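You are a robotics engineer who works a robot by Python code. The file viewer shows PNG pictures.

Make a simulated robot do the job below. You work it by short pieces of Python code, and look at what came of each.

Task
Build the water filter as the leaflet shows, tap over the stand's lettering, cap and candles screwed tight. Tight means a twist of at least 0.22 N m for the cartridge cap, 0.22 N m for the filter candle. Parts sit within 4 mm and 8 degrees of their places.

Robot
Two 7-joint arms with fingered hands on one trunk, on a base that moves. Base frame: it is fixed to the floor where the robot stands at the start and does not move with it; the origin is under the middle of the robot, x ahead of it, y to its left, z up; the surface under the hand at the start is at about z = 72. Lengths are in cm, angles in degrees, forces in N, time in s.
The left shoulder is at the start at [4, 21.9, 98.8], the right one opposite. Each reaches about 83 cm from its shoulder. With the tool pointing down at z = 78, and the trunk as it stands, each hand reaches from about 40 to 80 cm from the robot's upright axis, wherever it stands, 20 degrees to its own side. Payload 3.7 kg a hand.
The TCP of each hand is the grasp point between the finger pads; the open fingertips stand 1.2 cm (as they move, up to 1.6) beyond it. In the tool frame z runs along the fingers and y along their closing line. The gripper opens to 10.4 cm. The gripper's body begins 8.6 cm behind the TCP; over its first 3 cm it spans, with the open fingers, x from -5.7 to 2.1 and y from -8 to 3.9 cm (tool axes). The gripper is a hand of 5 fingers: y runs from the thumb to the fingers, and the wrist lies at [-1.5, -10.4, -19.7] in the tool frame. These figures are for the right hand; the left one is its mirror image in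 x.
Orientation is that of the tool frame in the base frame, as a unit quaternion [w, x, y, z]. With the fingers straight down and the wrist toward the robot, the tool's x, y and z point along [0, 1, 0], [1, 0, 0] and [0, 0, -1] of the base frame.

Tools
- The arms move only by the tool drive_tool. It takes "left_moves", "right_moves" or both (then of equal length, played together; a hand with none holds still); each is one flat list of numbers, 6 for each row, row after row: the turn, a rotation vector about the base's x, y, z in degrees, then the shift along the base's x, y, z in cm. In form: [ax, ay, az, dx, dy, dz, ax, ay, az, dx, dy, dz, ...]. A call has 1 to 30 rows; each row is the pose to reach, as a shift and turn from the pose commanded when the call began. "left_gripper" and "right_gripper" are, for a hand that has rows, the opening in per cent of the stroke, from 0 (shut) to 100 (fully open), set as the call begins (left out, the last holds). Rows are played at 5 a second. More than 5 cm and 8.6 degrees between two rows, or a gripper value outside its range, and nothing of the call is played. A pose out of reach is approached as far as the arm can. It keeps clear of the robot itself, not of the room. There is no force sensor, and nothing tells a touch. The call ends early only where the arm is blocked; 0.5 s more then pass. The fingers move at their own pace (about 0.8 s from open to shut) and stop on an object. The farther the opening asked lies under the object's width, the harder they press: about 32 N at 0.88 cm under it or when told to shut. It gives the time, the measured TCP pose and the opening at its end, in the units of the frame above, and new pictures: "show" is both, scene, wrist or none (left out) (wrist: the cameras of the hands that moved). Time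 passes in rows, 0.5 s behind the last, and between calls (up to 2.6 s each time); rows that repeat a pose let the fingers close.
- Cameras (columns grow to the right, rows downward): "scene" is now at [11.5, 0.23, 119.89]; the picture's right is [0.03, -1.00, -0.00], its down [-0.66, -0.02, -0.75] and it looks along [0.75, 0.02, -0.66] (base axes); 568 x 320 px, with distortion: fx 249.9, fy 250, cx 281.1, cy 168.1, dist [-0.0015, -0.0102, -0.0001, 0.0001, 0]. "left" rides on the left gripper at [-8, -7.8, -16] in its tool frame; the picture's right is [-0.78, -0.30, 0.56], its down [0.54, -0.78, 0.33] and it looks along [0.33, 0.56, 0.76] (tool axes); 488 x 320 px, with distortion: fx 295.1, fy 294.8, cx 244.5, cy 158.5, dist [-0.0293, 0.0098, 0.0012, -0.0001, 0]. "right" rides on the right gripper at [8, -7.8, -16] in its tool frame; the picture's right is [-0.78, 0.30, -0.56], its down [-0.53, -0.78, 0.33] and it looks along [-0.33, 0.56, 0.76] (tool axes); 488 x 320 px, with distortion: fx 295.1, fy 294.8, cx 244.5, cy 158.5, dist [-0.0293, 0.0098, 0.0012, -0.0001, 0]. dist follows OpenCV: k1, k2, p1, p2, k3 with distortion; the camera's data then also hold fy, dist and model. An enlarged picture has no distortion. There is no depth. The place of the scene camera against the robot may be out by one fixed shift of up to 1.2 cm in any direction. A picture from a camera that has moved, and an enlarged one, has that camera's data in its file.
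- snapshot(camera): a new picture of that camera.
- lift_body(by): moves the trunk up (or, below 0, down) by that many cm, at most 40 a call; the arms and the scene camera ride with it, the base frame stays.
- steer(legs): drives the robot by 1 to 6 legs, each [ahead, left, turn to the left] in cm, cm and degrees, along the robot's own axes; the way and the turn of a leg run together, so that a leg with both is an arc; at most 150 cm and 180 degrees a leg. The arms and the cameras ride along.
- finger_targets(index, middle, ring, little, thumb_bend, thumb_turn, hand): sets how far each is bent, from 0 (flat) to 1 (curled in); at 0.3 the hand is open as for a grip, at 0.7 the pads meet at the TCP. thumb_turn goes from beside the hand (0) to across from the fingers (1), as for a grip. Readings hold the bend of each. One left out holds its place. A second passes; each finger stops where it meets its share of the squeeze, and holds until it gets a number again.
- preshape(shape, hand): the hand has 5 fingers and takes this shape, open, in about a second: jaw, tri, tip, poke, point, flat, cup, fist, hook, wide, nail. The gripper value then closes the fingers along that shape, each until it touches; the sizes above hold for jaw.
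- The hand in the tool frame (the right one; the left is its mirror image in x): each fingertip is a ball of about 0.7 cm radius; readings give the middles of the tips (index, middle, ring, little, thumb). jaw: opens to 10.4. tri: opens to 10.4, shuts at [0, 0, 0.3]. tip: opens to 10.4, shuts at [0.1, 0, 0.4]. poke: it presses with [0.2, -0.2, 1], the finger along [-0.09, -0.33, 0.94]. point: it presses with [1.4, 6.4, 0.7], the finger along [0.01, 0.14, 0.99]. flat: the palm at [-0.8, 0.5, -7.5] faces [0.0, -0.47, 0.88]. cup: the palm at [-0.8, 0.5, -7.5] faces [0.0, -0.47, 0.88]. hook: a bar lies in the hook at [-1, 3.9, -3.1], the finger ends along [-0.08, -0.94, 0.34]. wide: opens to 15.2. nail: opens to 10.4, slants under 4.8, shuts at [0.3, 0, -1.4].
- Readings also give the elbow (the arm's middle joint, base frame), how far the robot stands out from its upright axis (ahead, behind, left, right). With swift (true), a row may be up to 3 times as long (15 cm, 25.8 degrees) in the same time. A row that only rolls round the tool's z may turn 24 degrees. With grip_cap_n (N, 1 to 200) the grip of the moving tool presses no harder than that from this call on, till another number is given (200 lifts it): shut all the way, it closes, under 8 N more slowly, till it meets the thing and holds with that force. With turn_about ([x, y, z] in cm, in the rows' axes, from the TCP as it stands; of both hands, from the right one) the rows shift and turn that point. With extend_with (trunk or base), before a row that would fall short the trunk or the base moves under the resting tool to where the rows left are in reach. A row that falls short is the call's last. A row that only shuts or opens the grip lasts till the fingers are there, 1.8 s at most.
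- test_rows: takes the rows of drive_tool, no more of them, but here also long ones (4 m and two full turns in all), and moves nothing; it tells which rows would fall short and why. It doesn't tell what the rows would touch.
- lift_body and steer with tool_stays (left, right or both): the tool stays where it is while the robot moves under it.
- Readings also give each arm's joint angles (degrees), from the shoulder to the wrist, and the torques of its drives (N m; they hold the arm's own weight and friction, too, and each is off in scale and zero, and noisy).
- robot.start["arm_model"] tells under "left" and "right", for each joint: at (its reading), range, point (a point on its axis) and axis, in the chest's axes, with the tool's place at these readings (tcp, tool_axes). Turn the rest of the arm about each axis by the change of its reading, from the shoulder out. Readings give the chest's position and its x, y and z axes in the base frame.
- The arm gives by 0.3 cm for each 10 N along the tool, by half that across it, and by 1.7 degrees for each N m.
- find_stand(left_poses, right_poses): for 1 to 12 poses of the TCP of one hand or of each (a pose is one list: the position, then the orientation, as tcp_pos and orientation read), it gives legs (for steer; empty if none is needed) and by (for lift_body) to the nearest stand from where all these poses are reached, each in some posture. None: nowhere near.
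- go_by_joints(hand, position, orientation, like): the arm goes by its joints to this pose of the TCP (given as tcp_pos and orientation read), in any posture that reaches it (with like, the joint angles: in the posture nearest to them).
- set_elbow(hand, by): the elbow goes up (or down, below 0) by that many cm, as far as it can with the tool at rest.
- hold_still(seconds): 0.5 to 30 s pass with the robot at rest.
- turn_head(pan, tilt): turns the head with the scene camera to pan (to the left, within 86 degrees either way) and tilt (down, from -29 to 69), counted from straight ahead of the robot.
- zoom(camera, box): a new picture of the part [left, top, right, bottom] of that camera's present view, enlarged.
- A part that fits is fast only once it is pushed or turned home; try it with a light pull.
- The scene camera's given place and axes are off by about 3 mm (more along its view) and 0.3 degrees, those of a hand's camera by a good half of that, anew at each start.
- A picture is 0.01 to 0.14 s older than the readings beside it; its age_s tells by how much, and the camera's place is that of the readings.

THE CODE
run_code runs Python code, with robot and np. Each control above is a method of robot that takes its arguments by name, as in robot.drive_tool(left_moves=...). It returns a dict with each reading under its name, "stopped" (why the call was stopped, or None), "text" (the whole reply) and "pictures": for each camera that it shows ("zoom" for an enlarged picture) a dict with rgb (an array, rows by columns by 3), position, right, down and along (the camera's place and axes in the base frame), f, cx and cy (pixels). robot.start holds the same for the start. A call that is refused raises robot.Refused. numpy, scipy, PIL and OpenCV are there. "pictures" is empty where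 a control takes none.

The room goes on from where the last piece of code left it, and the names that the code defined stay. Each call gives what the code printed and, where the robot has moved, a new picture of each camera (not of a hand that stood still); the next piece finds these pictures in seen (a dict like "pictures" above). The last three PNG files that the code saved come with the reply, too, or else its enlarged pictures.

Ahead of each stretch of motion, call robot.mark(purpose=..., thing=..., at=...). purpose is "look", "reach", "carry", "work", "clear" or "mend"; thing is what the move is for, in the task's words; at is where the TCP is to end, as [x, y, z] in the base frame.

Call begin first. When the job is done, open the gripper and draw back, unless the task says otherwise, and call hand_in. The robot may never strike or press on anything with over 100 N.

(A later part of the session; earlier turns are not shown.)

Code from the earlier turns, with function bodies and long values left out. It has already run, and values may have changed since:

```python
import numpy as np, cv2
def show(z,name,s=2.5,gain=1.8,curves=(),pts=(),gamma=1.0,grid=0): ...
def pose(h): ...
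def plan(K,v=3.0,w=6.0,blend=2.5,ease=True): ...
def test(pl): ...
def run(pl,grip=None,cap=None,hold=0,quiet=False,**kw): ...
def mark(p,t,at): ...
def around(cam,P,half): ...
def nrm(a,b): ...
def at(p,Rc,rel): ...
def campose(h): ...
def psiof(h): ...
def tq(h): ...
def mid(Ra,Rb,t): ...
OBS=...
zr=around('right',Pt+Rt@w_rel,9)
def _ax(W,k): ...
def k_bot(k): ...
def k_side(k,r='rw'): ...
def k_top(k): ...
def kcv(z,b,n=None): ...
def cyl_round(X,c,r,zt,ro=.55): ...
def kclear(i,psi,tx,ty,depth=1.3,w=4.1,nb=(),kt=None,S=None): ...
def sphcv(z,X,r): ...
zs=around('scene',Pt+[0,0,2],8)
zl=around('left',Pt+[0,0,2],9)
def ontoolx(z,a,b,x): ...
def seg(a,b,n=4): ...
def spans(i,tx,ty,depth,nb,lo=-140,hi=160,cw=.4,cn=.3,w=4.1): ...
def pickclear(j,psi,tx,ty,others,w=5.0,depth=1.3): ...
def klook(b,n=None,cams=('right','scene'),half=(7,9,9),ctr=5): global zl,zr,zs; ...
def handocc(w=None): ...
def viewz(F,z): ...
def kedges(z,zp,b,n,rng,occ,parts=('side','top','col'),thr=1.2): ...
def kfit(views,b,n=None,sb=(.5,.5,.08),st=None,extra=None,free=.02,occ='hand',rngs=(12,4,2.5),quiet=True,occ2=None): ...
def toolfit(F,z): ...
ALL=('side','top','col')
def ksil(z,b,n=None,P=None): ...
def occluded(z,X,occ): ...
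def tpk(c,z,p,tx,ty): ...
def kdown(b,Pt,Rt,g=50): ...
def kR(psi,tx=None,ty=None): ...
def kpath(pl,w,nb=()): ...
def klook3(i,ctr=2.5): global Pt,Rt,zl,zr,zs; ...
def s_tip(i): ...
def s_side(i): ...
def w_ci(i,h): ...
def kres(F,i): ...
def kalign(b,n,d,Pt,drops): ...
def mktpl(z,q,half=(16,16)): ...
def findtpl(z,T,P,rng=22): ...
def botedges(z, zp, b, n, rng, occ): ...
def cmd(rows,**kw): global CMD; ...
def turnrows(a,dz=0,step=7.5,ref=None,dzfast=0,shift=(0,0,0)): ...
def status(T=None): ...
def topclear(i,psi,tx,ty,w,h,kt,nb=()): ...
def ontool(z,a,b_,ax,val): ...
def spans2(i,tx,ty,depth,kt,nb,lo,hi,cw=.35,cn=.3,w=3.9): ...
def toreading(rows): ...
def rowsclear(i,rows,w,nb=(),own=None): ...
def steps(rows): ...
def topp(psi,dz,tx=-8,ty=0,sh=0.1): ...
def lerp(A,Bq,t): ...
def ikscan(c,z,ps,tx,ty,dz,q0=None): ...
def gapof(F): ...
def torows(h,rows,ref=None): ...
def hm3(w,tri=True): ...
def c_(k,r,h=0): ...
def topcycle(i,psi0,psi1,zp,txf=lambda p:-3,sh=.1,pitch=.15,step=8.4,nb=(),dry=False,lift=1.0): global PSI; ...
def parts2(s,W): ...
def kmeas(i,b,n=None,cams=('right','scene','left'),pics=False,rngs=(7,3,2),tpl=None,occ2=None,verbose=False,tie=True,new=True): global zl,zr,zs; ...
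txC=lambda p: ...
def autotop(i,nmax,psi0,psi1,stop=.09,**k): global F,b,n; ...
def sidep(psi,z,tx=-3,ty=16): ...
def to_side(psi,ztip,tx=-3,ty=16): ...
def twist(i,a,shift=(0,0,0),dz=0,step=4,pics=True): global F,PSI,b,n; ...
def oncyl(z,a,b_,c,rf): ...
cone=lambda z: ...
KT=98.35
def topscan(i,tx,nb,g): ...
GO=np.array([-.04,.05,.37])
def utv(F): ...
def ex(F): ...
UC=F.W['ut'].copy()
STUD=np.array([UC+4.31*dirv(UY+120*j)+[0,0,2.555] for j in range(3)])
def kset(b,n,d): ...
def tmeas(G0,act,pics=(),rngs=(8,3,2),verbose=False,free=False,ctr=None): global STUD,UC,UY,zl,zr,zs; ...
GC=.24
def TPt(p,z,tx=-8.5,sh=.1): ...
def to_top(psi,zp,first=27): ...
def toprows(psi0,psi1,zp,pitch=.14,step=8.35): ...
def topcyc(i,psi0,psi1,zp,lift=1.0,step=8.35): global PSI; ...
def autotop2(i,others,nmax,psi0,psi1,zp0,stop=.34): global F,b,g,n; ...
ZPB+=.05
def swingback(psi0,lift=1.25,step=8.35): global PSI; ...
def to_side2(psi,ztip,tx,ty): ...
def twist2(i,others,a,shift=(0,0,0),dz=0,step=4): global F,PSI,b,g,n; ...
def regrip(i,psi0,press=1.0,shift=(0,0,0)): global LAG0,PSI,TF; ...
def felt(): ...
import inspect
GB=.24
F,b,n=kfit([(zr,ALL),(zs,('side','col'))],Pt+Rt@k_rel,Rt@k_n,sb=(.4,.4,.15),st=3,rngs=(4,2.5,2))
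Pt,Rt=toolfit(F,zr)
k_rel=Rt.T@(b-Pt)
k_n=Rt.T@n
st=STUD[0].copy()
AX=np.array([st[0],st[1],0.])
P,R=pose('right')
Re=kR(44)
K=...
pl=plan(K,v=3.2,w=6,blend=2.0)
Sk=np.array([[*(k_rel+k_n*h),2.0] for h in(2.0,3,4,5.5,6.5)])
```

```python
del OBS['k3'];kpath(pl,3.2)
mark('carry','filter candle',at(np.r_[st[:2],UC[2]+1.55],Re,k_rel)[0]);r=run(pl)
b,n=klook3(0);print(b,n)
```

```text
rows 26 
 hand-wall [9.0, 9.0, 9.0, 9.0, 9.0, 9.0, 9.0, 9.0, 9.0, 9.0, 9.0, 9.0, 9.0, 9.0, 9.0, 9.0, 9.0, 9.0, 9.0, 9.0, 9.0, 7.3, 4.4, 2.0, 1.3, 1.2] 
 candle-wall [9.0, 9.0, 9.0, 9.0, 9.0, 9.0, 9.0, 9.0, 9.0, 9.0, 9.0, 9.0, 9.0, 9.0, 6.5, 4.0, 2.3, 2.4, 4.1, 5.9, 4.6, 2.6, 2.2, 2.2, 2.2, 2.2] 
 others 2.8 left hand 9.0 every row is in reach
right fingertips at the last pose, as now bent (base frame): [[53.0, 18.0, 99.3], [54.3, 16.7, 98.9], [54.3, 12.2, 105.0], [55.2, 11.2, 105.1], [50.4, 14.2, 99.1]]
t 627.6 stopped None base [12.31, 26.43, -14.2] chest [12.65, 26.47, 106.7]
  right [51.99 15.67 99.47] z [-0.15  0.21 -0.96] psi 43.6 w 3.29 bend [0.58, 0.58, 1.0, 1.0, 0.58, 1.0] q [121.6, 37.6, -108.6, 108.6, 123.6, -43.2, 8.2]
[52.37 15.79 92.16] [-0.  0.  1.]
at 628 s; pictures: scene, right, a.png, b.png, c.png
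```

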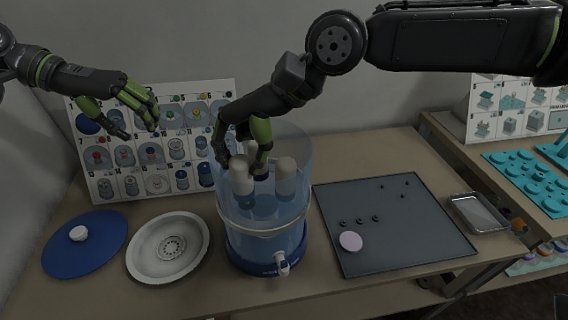

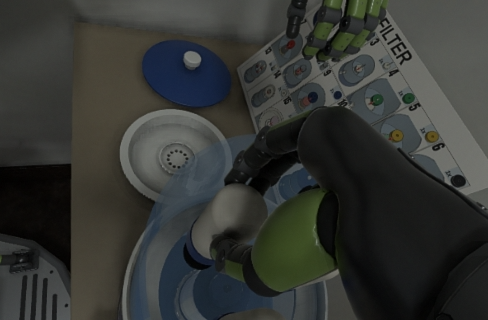

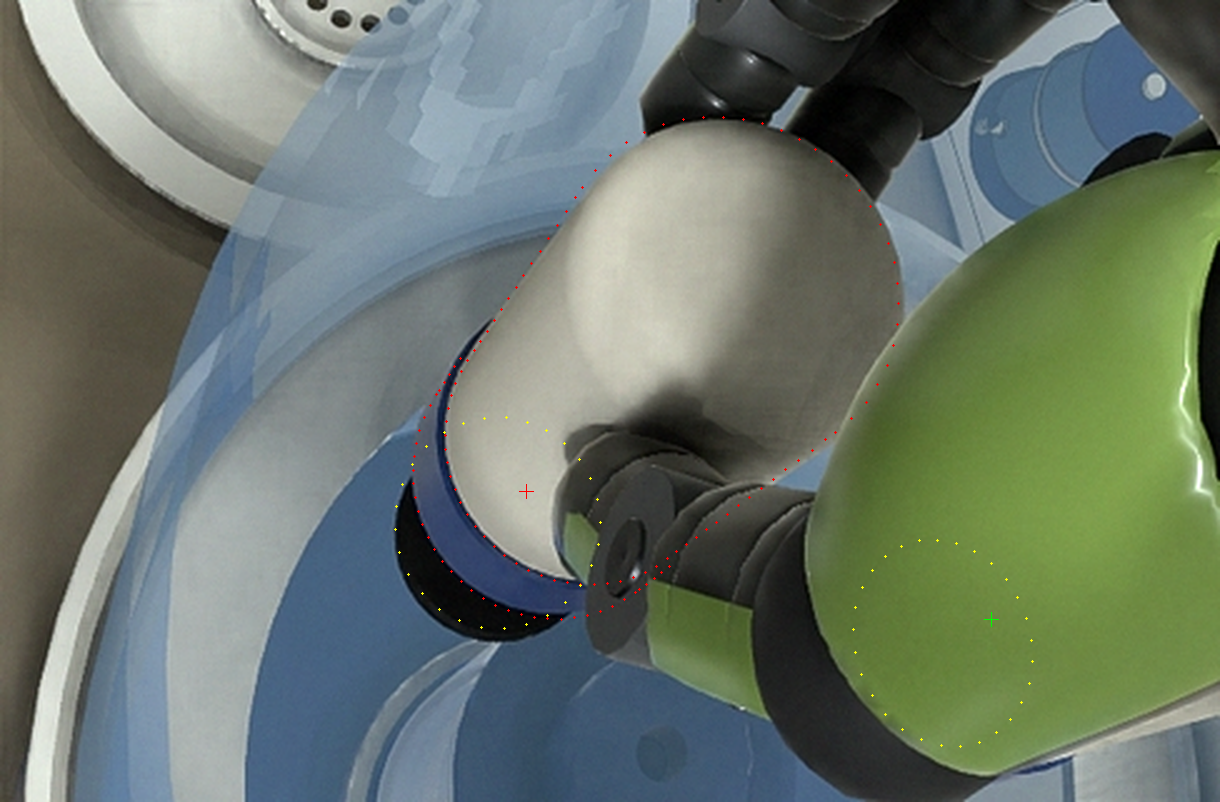

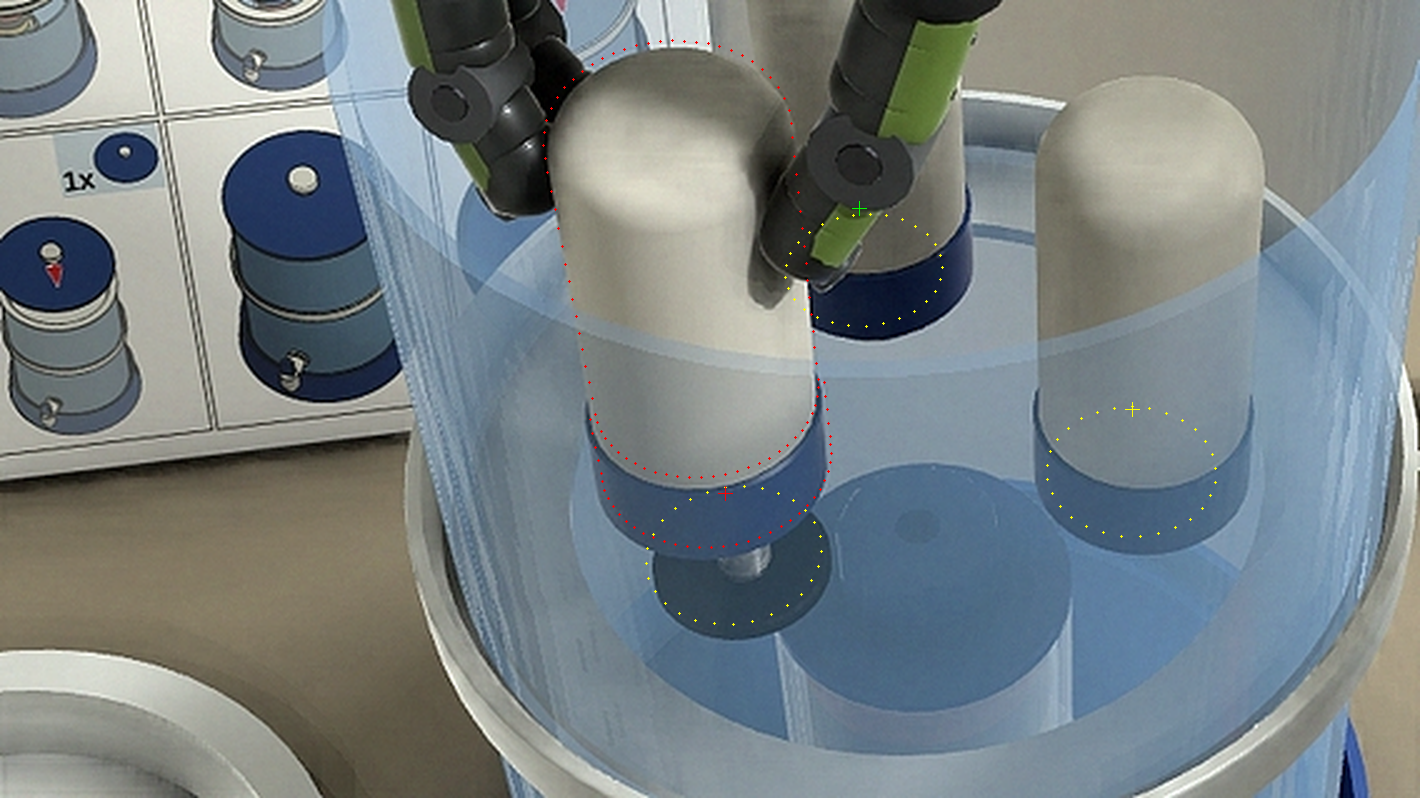

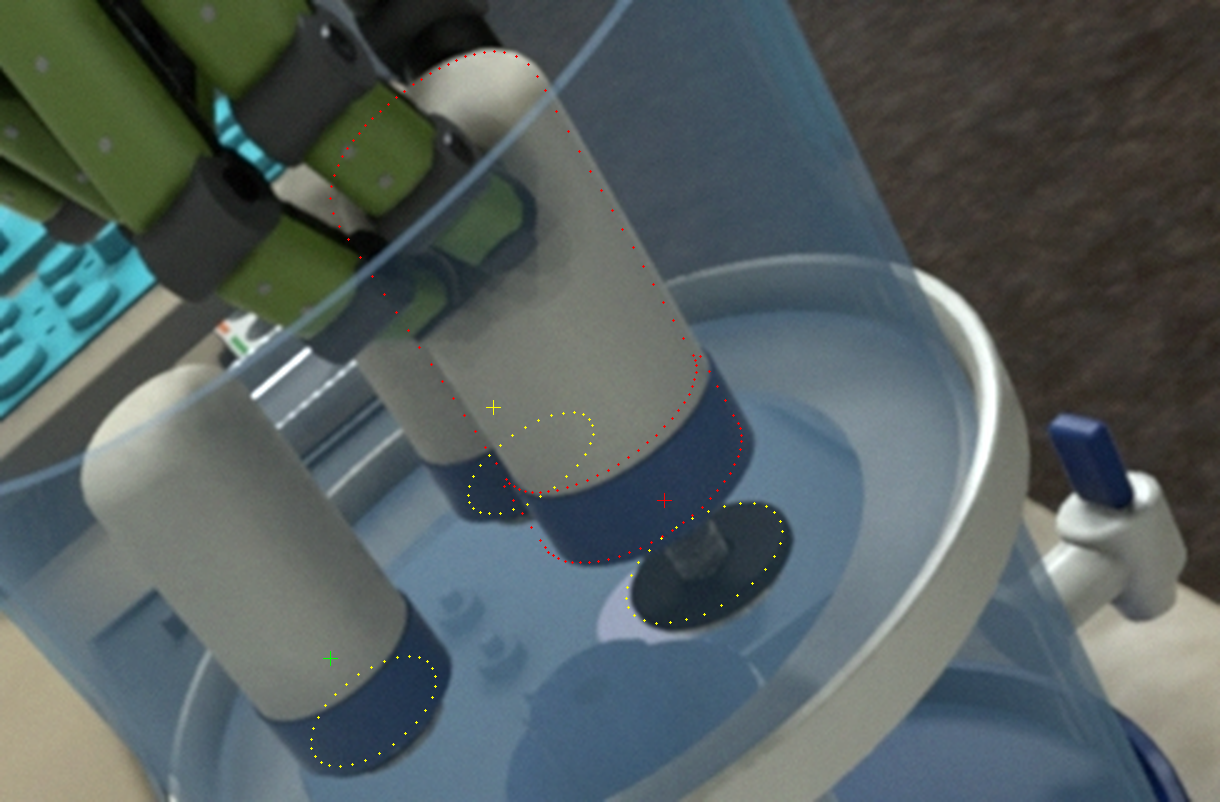

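```python
c_st=STUD[0]-[0,0,.9]
zs2=around('scene',c_st,3.6);zl2=around('left',c_st,3.6)
show(zs2,'a.png',gain=2.6);show(zl2,'b.png',gain=3.0)
```

```text
at 628 s; pictures: a.png, b.png
```

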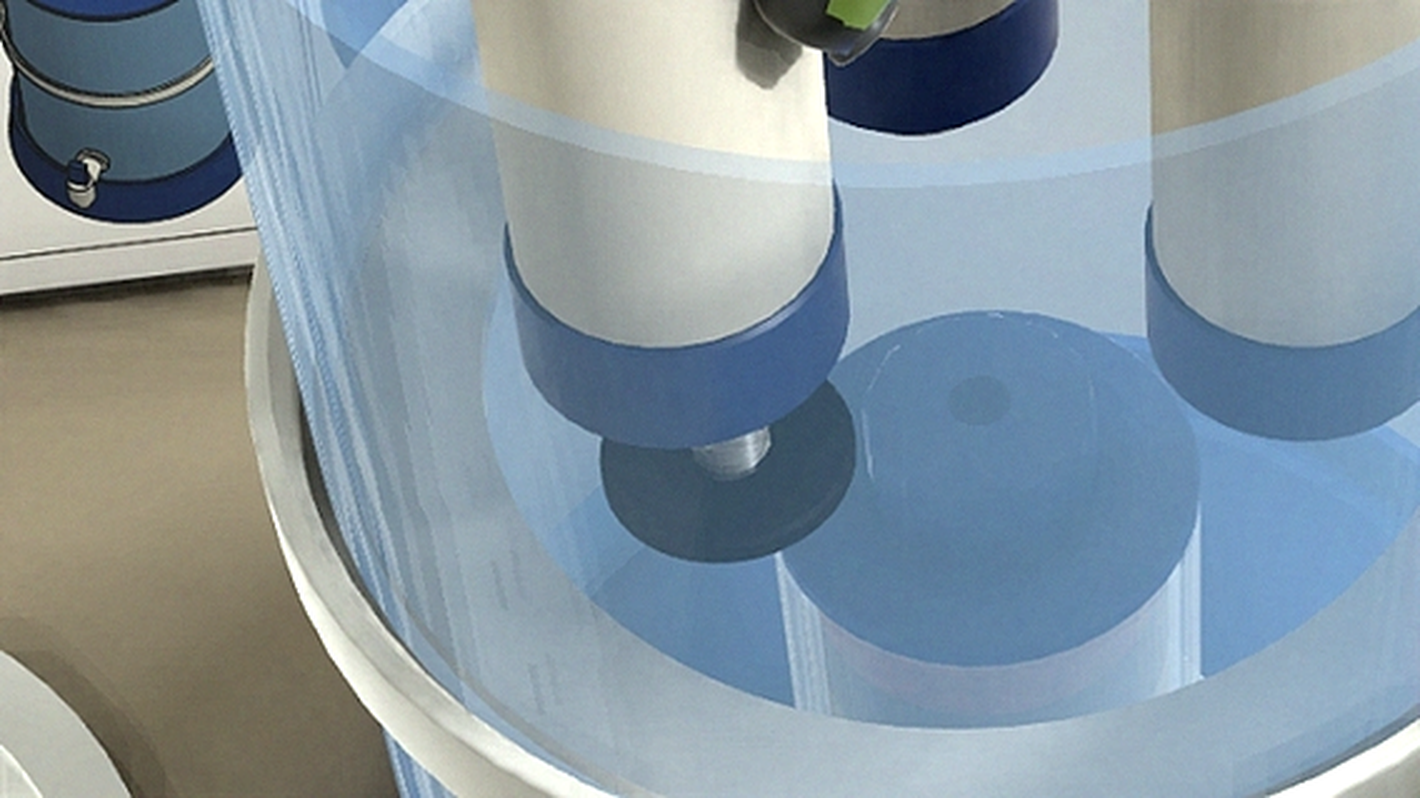

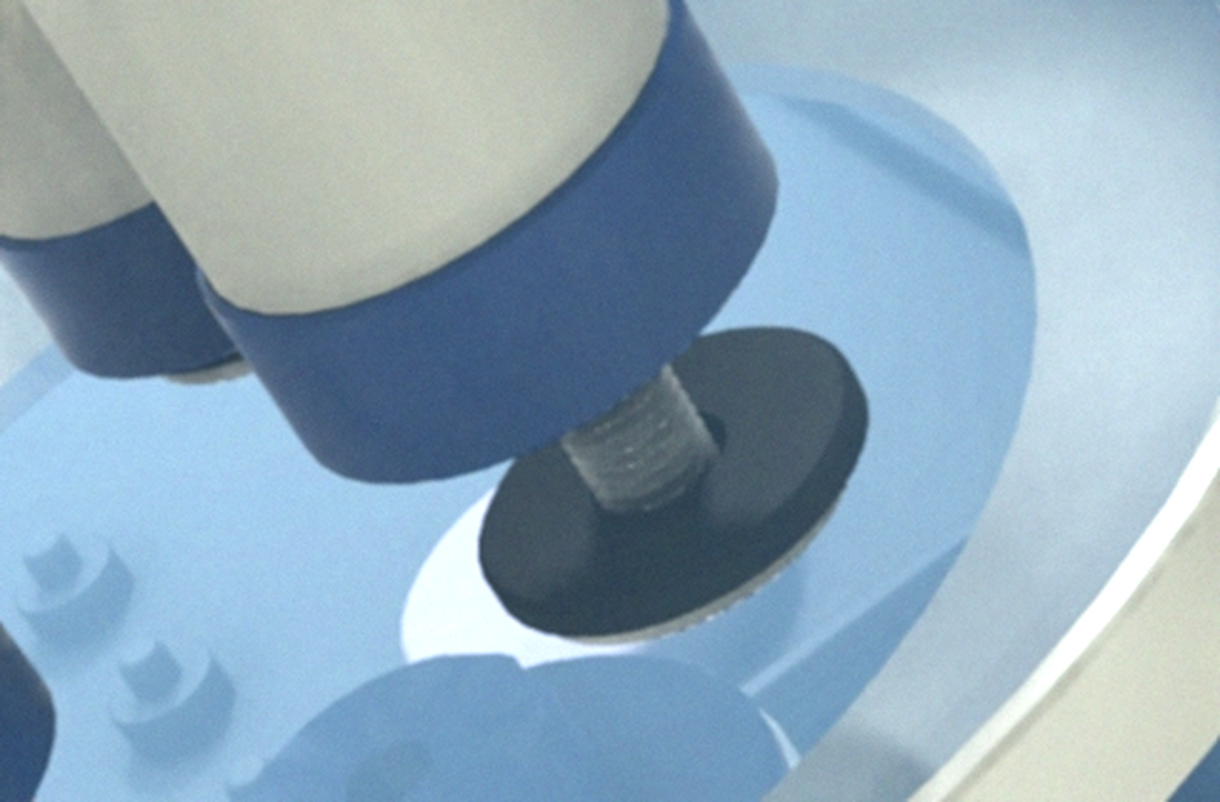

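```python
UP=np.array([0,0,1.])
def k_side(k): return lambda W:(_ax(W,k)[0],W['rb'][0],_ax(W,k)[1])
def ex(F):
    utv(F);F.var('wo0',[0,0],.12)
    F.add(zs2,'si',[(692,452),(771,432),(770,445)],s_side(0),name='stud')
    F.add(zl2,'si',[(563,442),(580,473),(596,500),(668,366),(690,400),(712,438)],s_side(0),name='stud')
    F.add(zs2,'ci',[(530,385),(560,413),(600,436),(655,448),(715,443),(775,420),(820,387),(843,348)],k_bot('k'),name='bot')
    F.add(zl2,'ci',[(340,473),(390,484),(450,479),(505,462),(560,436),(610,406),(660,367),(715,315),(755,258),(775,210)],k_bot('k'),name='bot')
    F.add(zs2,'si',[(506,260),(515,330),(843,230),(850,300)],k_side('k'),name='bside')
    F.add(zl2,'si',[(700,35),(750,125),(225,335),(290,430)],k_side('k'),name='bside')
    F.add(zs2,'ci',[(606,500),(640,540),(690,560),(740,561),(800,539),(840,503)],w_ci(0,.85),name='wash',sig=1.5)
    F.add(zl2,'ci',[(500,608),(545,632),(600,636),(670,620),(740,585),(800,540),(845,483),(867,425)],w_ci(0,.85),name='wash',sig=1.5)
    F.add(zl2,'ci',[(479,545),(490,498),(720,332),(770,326),(820,337)],w_ci(0,1.1),name='washtop',sig=1.5)
    F.add(zr,'ci',[(405,580),(440,622),(490,640),(540,632)],w_ci(0,.85),name='wash',sig=1.5)
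F,b,n=kfit([(zr,ALL),(zs,('side','col')),(zl,('col',))],b+[-.15,0,-.05],n,sb=(.4,.4,.3),st=2,extra=ex,rngs=(6,3,2))
d=kres(F,0);Pt,Rt=toolfit(F,zr);print(Rt.T@(b-Pt),Rt.T@n,F.W['ut'],F.W['wo0'])
```

```text
cost 31.5 n 167
  k [52.29 15.99 92.16  0.5  -0.93] +- [0.07 0.07 0.08 0.23 0.15]
  ut [53.61 11.71 88.76] +- [0.09 0.08 0.09]
  utyaw [111.79] +- [0.92]
  sr [4.31] +- [0.01]
  sh [2.56] +- [0.01]
  wo0 [-0.01  0.07] +- [0.02 0.02]
  worst [(1.2, 'left', 'bside'), (1.0, 'left', 'bot'), (0.9, 'right', 'top'), (0.8, 'scene', 'stud'), (0.8, 'scene', 'bside')]
stud - base [-0.28 -0.28 -0.85] +- [0.01 0.01 0.02] stud [52.01 15.71 91.32] tilt [ 0.5  -0.93] rb,hb [2.] [1.74]
[-1.93  0.02  7.15] [ 0.24  0.03 -0.97] [53.61 11.71 88.76] [-0.01  0.07]
at 628 s; pictures: a.png, b.png, c.png
```

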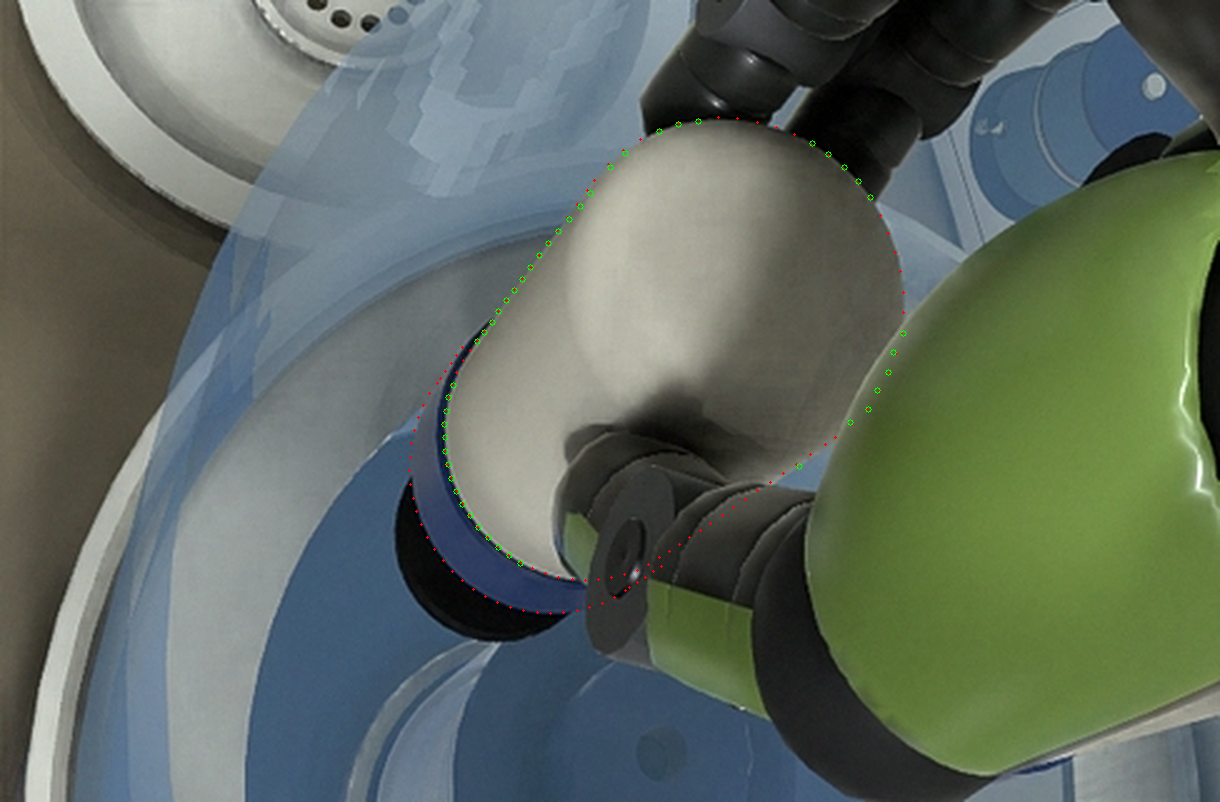

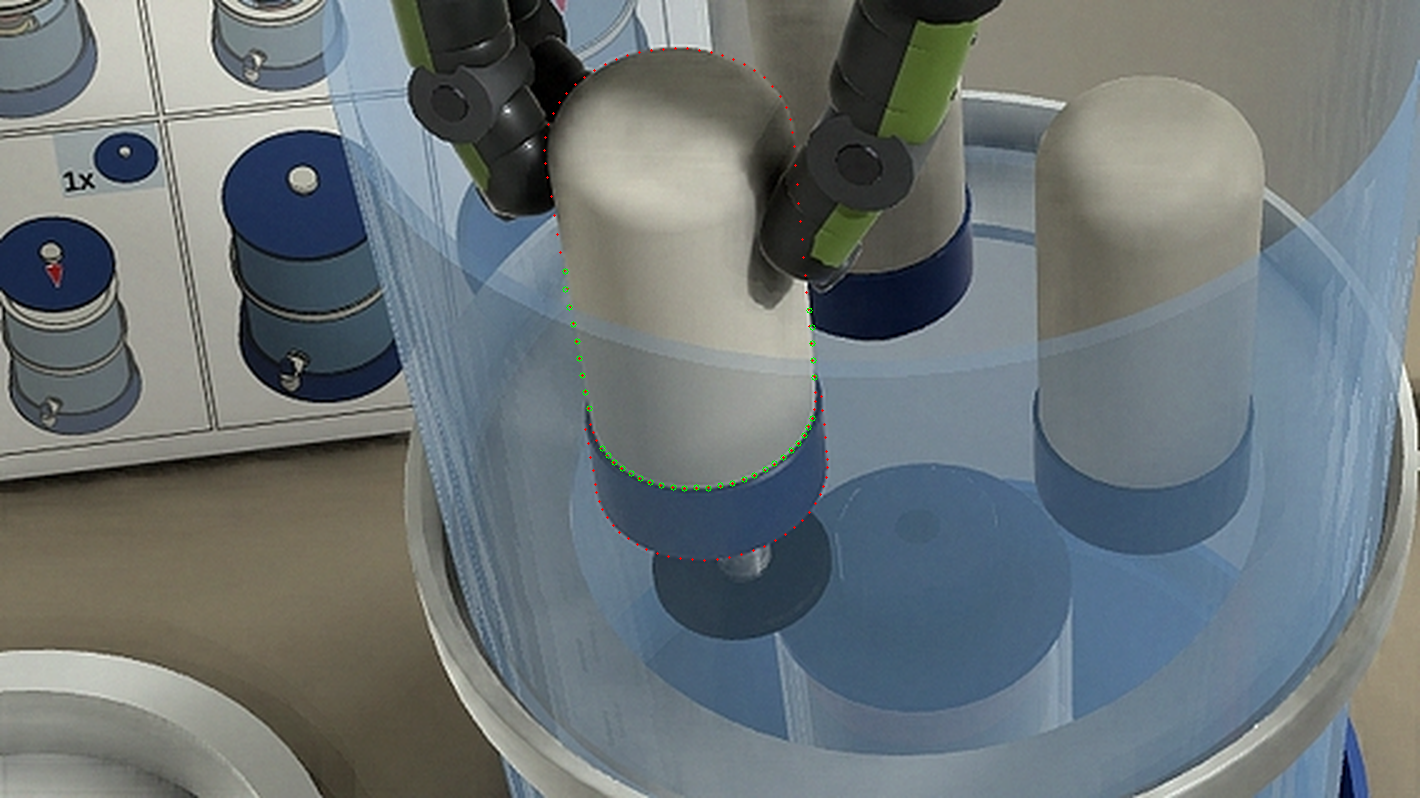

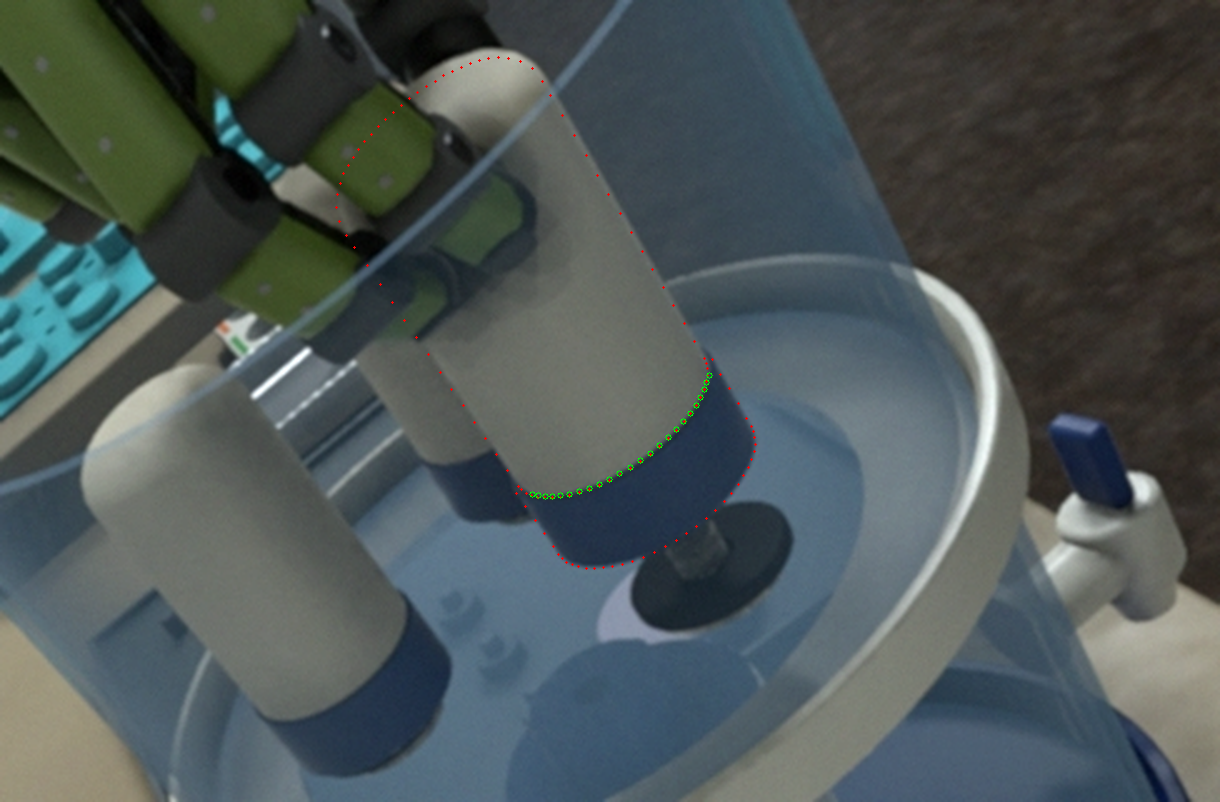

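```python
k_rel=Rt.T@(b-Pt);k_n=Rt.T@n
CMD=[Pt,Rt];T0=np.array(tq('right'));AX=np.r_[(b+d)[:2],0.]
mark('carry','filter candle',Pt+d-[0,0,1.2]);ok=kset(b,n,d);print(ok)
F,g,b,n=tmeas({2:GC,1:GB,0:.7},0,free=True,pics=('scene','left'))
```

```text
wrench [ 0.2 -1.2  0.3  0.2  0.2  0.2]
wrench [  0.   -0.2 -10.2   0.2   0.3   0.3]
 psi 43.6 pos [51.78 15.5  97.63] w 2.88 tips [[0.84, 2.04, 0.44], [-0.92, 2.23, 0.38], [0.04, -2.09, 0.28]] 
 q [120.8, 37.9, -110.1, 110.7, 120.1, -40.8, 9.8] tq [9.08, -3.12, 3.17, -0.68, 0.02, -0.31, -0.17]
True
gap 0.720 off [ 0.   -0.01] lean [0.6 0.2] | tank [53.53 11.87 88.9 ] yaw 112.2 tips 0 | axis [51.91 15.86] cost 19
at 631 s; pictures: scene, right, a.png, b.png
```

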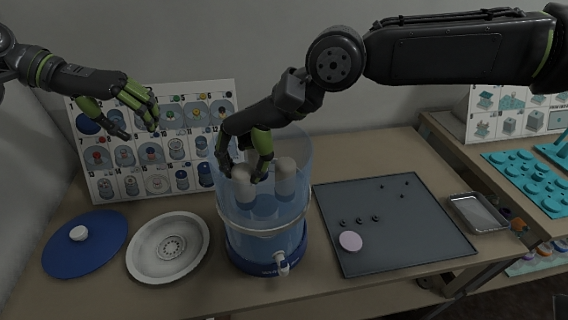

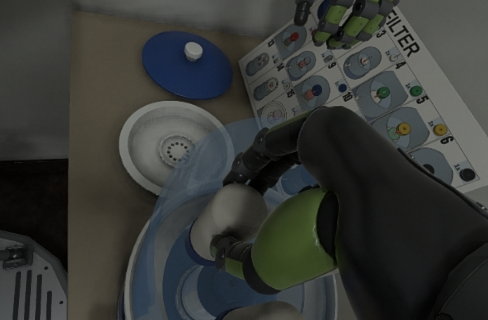

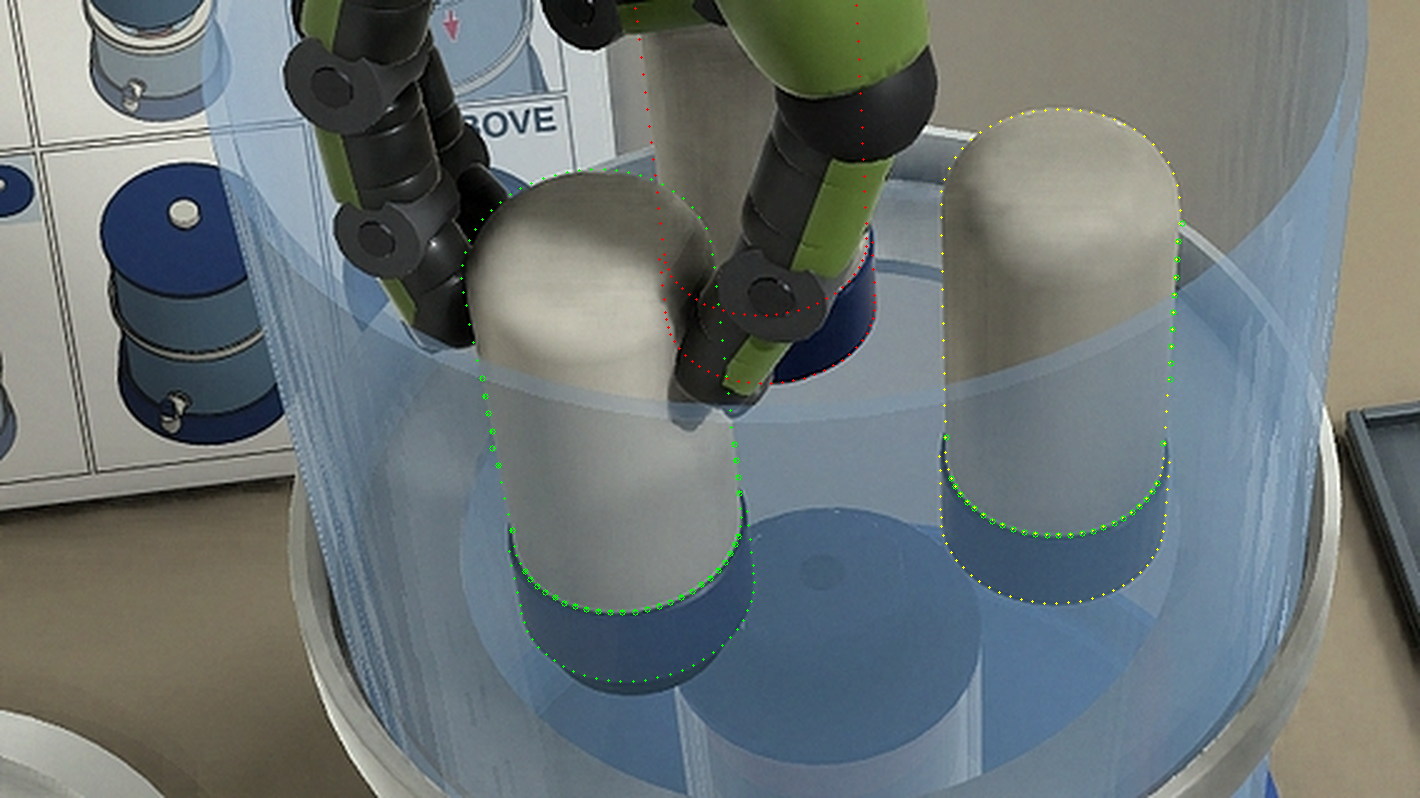

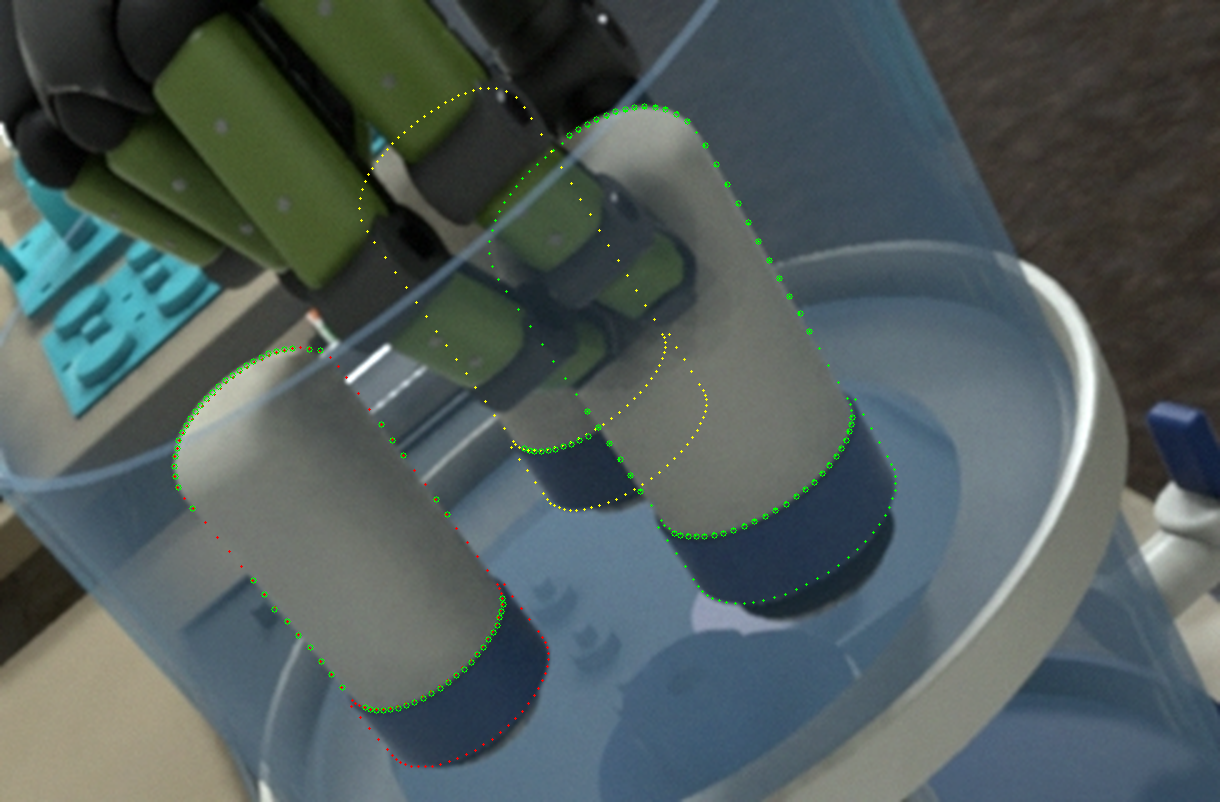

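```python
PSI=44;print(AX,CMD[0],psiof('right'))
rows=turnrows(-53,-.02,dzfast=.1);print(rowsclear(0,[(p+[0,0,.3],q) for p,q in rows],3.0,[1,2]),test({'right':rows})[:30])
mark('work','filter candle',rows[-1][0]);r=cmd(rows);PSI-=53;status()
F,g,b,n=tmeas({2:GC,1:GB,0:.7},0,free=True,pics=('scene',));GAPS=[g]
```

```text
[52.01 15.71  0.  ] [51.72 15.62 97.27] 43.55354154019251
[1.2, 1.4, 1.7, 1.8, 1.9, 1.7, 1.3, 1.0, 0.8, 0.7] every row is in reach
right fi
 psi -9.2 pos [51.75 15.67 97.72] w 2.9 tips [[0.89, 2.11, 0.31], [-0.94, 2.13, 0.36], [-0.06, -1.96, 0.28]] 
 q [141.0, 24.8, -122.9, 126.7, 78.1, -47.1, 108.1] tq [6.99, -1.91, 3.28, -2.24, 0.05, 0.23, -0.02]
gap 0.673 off [0.02 0.01] lean [ 0.1 -0.2] | tank [53.48 11.85 88.9 ] yaw 111.8 tips 0 | axis [51.88 15.85] cost 24
at 633 s; pictures: scene, right, a.png
```

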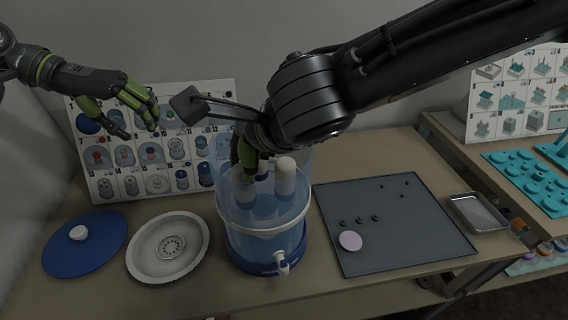

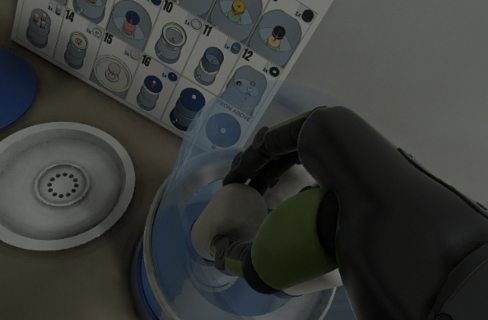

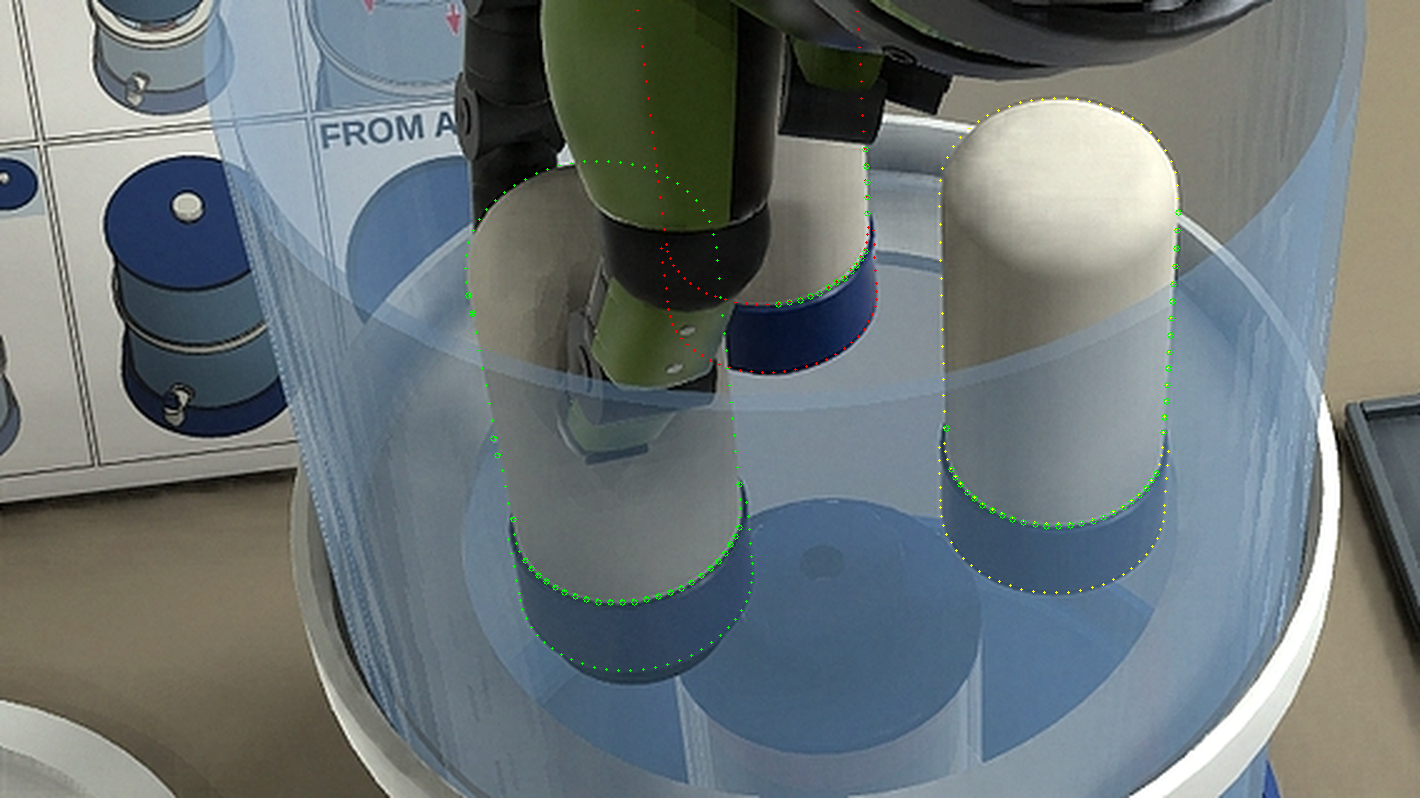

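```python
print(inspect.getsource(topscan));print(ZPB)
zp=ZPB+g
for zz in (zp,ZPB+.27):
    print([(p,rowsclear(0,[TPt(p,zz)],1.15,[1,2])[0]) for p in range(160,-131,-10)])
for p0 in (100,130):
    r1,r2=to_top(p0,zp)
    rows=r1+r2
    print(p0,len(r1),len(r2),rowsclear(0,r1,4.2,[1,2]),rowsclear(0,r2,1.2,[1,2]),steps(rows))
    long=[r1[-1],r2[len(r2)//2],r2[-1]]+[TPt(p,zp) for p in range(p0-20,-121,-20)]
    print(test({'right':long})[:900])
```

```text
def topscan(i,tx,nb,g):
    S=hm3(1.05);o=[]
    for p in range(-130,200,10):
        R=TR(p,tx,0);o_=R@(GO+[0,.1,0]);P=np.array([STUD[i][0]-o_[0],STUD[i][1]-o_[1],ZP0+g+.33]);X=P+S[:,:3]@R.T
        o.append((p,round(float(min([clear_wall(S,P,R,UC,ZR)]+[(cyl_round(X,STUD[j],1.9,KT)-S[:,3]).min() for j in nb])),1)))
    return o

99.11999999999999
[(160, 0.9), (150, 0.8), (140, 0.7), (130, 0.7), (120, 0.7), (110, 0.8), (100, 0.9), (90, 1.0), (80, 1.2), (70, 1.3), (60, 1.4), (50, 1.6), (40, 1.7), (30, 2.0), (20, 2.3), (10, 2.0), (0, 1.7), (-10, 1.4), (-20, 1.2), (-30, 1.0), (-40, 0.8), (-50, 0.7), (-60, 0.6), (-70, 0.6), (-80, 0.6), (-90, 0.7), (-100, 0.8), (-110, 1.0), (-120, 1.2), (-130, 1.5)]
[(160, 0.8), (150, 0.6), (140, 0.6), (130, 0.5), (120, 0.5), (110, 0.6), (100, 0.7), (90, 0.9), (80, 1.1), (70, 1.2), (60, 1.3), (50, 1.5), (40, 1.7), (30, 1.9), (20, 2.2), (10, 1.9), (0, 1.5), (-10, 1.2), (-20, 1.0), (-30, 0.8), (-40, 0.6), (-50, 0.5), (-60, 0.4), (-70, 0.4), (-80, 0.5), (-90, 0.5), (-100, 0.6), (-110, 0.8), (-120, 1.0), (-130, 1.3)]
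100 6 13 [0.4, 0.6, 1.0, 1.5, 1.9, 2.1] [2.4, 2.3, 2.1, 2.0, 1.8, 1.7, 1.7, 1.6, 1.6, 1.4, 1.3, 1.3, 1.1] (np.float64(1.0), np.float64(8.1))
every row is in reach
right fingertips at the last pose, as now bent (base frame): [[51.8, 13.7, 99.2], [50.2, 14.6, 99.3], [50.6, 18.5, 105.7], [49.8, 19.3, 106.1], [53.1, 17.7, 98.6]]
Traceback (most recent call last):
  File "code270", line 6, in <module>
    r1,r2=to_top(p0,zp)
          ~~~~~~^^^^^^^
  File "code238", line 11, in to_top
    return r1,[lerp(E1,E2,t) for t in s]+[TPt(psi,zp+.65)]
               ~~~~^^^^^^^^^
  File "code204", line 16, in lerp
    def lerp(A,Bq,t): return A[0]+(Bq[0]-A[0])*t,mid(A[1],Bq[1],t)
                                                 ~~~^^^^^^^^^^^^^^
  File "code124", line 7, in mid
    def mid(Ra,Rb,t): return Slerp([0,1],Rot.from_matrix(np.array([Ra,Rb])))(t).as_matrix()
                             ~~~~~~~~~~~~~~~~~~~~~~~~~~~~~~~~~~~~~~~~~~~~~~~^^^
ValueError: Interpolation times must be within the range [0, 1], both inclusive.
at 633 s; pictures: scene
```

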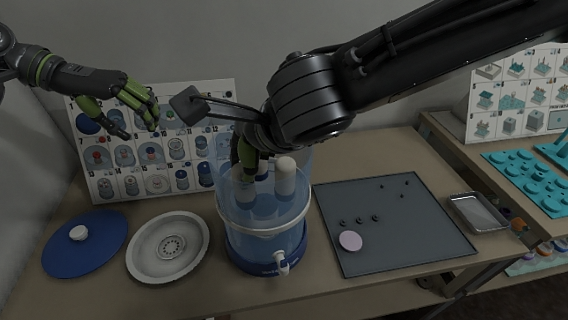

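```python
def lerp(A,Bq,t): t=float(np.clip(t,0,1));return A[0]+(Bq[0]-A[0])*t,mid(A[1],Bq[1],t)
print([j['range'] for j in robot.start['arm_model']['right']['joints']] if 'joints' in robot.start['arm_model']['right'] else robot.start['arm_model']['right'])
for p0 in (140,160,175):
    r1,r2=to_top(p0,zp)
    print(p0,len(r1),len(r2),rowsclear(0,r1,4.2,[1,2]),rowsclear(0,r2,1.2,[1,2]),steps(r1+r2))
    long=[r1[-1],r2[len(r2)//3],r2[2*len(r2)//3],r2[-1]]+[TPt(p,zp) for p in np.linspace(p0,p0-222,12)[1:]]
    print(test({'right':long})[:400])
```

```text
{'at': [97.08, 52.46, -44.02, 107.49, -101.83, 115.05, -134.87], 'range': [[-66.0, 170.0], [-23.0, 147.0], [-147.0, 147.0], [2.0, 144.0], [-164.0, 164.0], [-115.0, 115.0], [-172.0, 172.0]], 'point': [[3.85, -15.01, 0.07], [3.85, -21.86, 0.08], [9.6, -29.41, 0.8], [23.94, -46.17, 4.06], [27.75, -41.41, 11.45], [32.81, -28.61, 25.85], [36.13, -28.62, 21.46]], 'axis': [[0.0, -1.0, 0.0005], [0.1248, -0.0005, -0.9922], [0.6045, -0.7929, 0.0764], [-0.6525, -0.4378, 0.6186], [0.2542, 0.6426, 0.7229], [-0.565, 0.7053, -0.4283], [0.6035, -0.0007, -0.7974]], 'slides': [False, False, False, False, False, False, False], 'tcp': [43.3, -27.13, 6.14], 'tool_axes': [[0.0001, 1.0, -0.0008], [1.0, -0.0001, 0.0021], [0.0021, -0.0008, -1.0]]}
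140 6 18 [0.4, 0.6, 1.0, 1.5, 1.9, 2.1] [2.4, 2.2, 2.1, 1.9, 1.8, 1.7, 1.6, 1.6, 1.4, 1.3, 1.2, 1.1, 1.1, 1.0, 1.0, 1.1, 1.1, 0.9] (np.float64(1.0), np.float64(8.1))
every row is in reach
right fingertips at the last pose, as now bent (base frame): [[53.2, 14.1, 99.2], [51.4, 13.8, 99.3], [49.3, 17.1, 105.7], [48.2, 17.2, 106.1], [51.7, 18.0, 98.6]]
160 6 21 [0.4, 0.6, 1.0, 1.5, 1.9, 2.1] [2.4, 2.3, 2.1, 1.9, 1.8, 1.7, 1.6, 1.6, 1.4, 1.3, 1.1, 1.1, 1.0, 1.0, 1.0, 1.0, 1.0, 1.1, 1.2, 1.3, 1.1] (np.float64(1.0), np.float64(8.1))
every row is in reach
right fingertips at the last pose, as now bent (base frame): [[53.7, 14.6, 99.2], [52.2, 13.7, 99.3], [49.0, 16.1, 105.7], [47.9, 15.8, 106.1], [51.0, 17.8, 98.6]]
175 6 23 [0.4, 0.6, 1.0, 1.5, 1.9, 2.1] [2.4, 2.2, 2.1, 1.9, 1.8, 1.7, 1.6, 1.5, 1.4, 1.2, 1.1, 1.0, 1.0, 0.9, 0.9, 1.0, 1.0, 1.1, 1.2, 1.3, 1.4, 1.5, 1.4] (np.float64(1.0), np.float64(8.1))
right hand would fall short: row 4 (row 4: joint 5, 6 at its end (1 is at the shoulder); short by 0.2 cm and 9.0 degrees; another posture of the arm reaches the last pose; with extend_with the robot looks for a place from which the rows are in reach)
right fingertips at the last pose, as now bent (base frame): [[54.0, 15.1, 99.2], [52.7, 13.8, 99.3], [49.1, 15.3, 105.7], [48.1, 14.8, 106.1], [50.6
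at 633 s; pictures: scene
```

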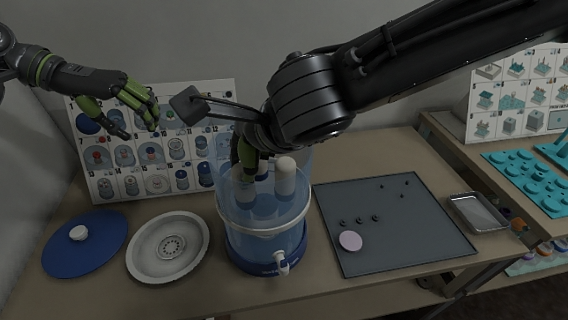

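```python
ZPA=99.05;zp=ZPA+g
r1,r2=to_top(152,zp)
mark('reach','filter candle',r2[-1][0]);r=cmd(r1,right_gripper=40);assert not r['stopped'] and 'short' not in r['text']
r=cmd(r2,right_gripper=11);assert not r['stopped'] and 'short' not in r['text'];PSI=152;status();print(CMD[0])
Pt,Rt=campose('right');print('tips mid',Pt+Rt@GO,'stud',STUD[0],'AX',AX)
F,g,b,n=tmeas({2:GC,1:GB,0:g},0,pics=('scene',))
```

```text
psi 151.8 pos [ 52.14  15.57 100.19] w 1.07 tips [[0.87, 1.2, 0.36], [-0.87, 1.35, 0.42], [0.02, -1.33, 0.28]] 
 q [100.6, 8.2, -84.7, 59.6, 141.6, -114.3, -98.7] tq [16.27, 0.44, 5.46, -0.42, 0.74, -0.02, 0.03]
[ 52.17  15.58 100.37]
tips mid [52.11 15.74 99.98] stud [51.88 15.85 91.46] AX [52.01 15.71  0.  ]
gap 0.678 off [ 0. -0.] lean [ 0.1 -0. ] | tank [53.49 11.9  88.91] yaw 111.6 tips 0 | axis [51.9  15.91] cost 25
at 639 s; pictures: scene, right, a.png
```

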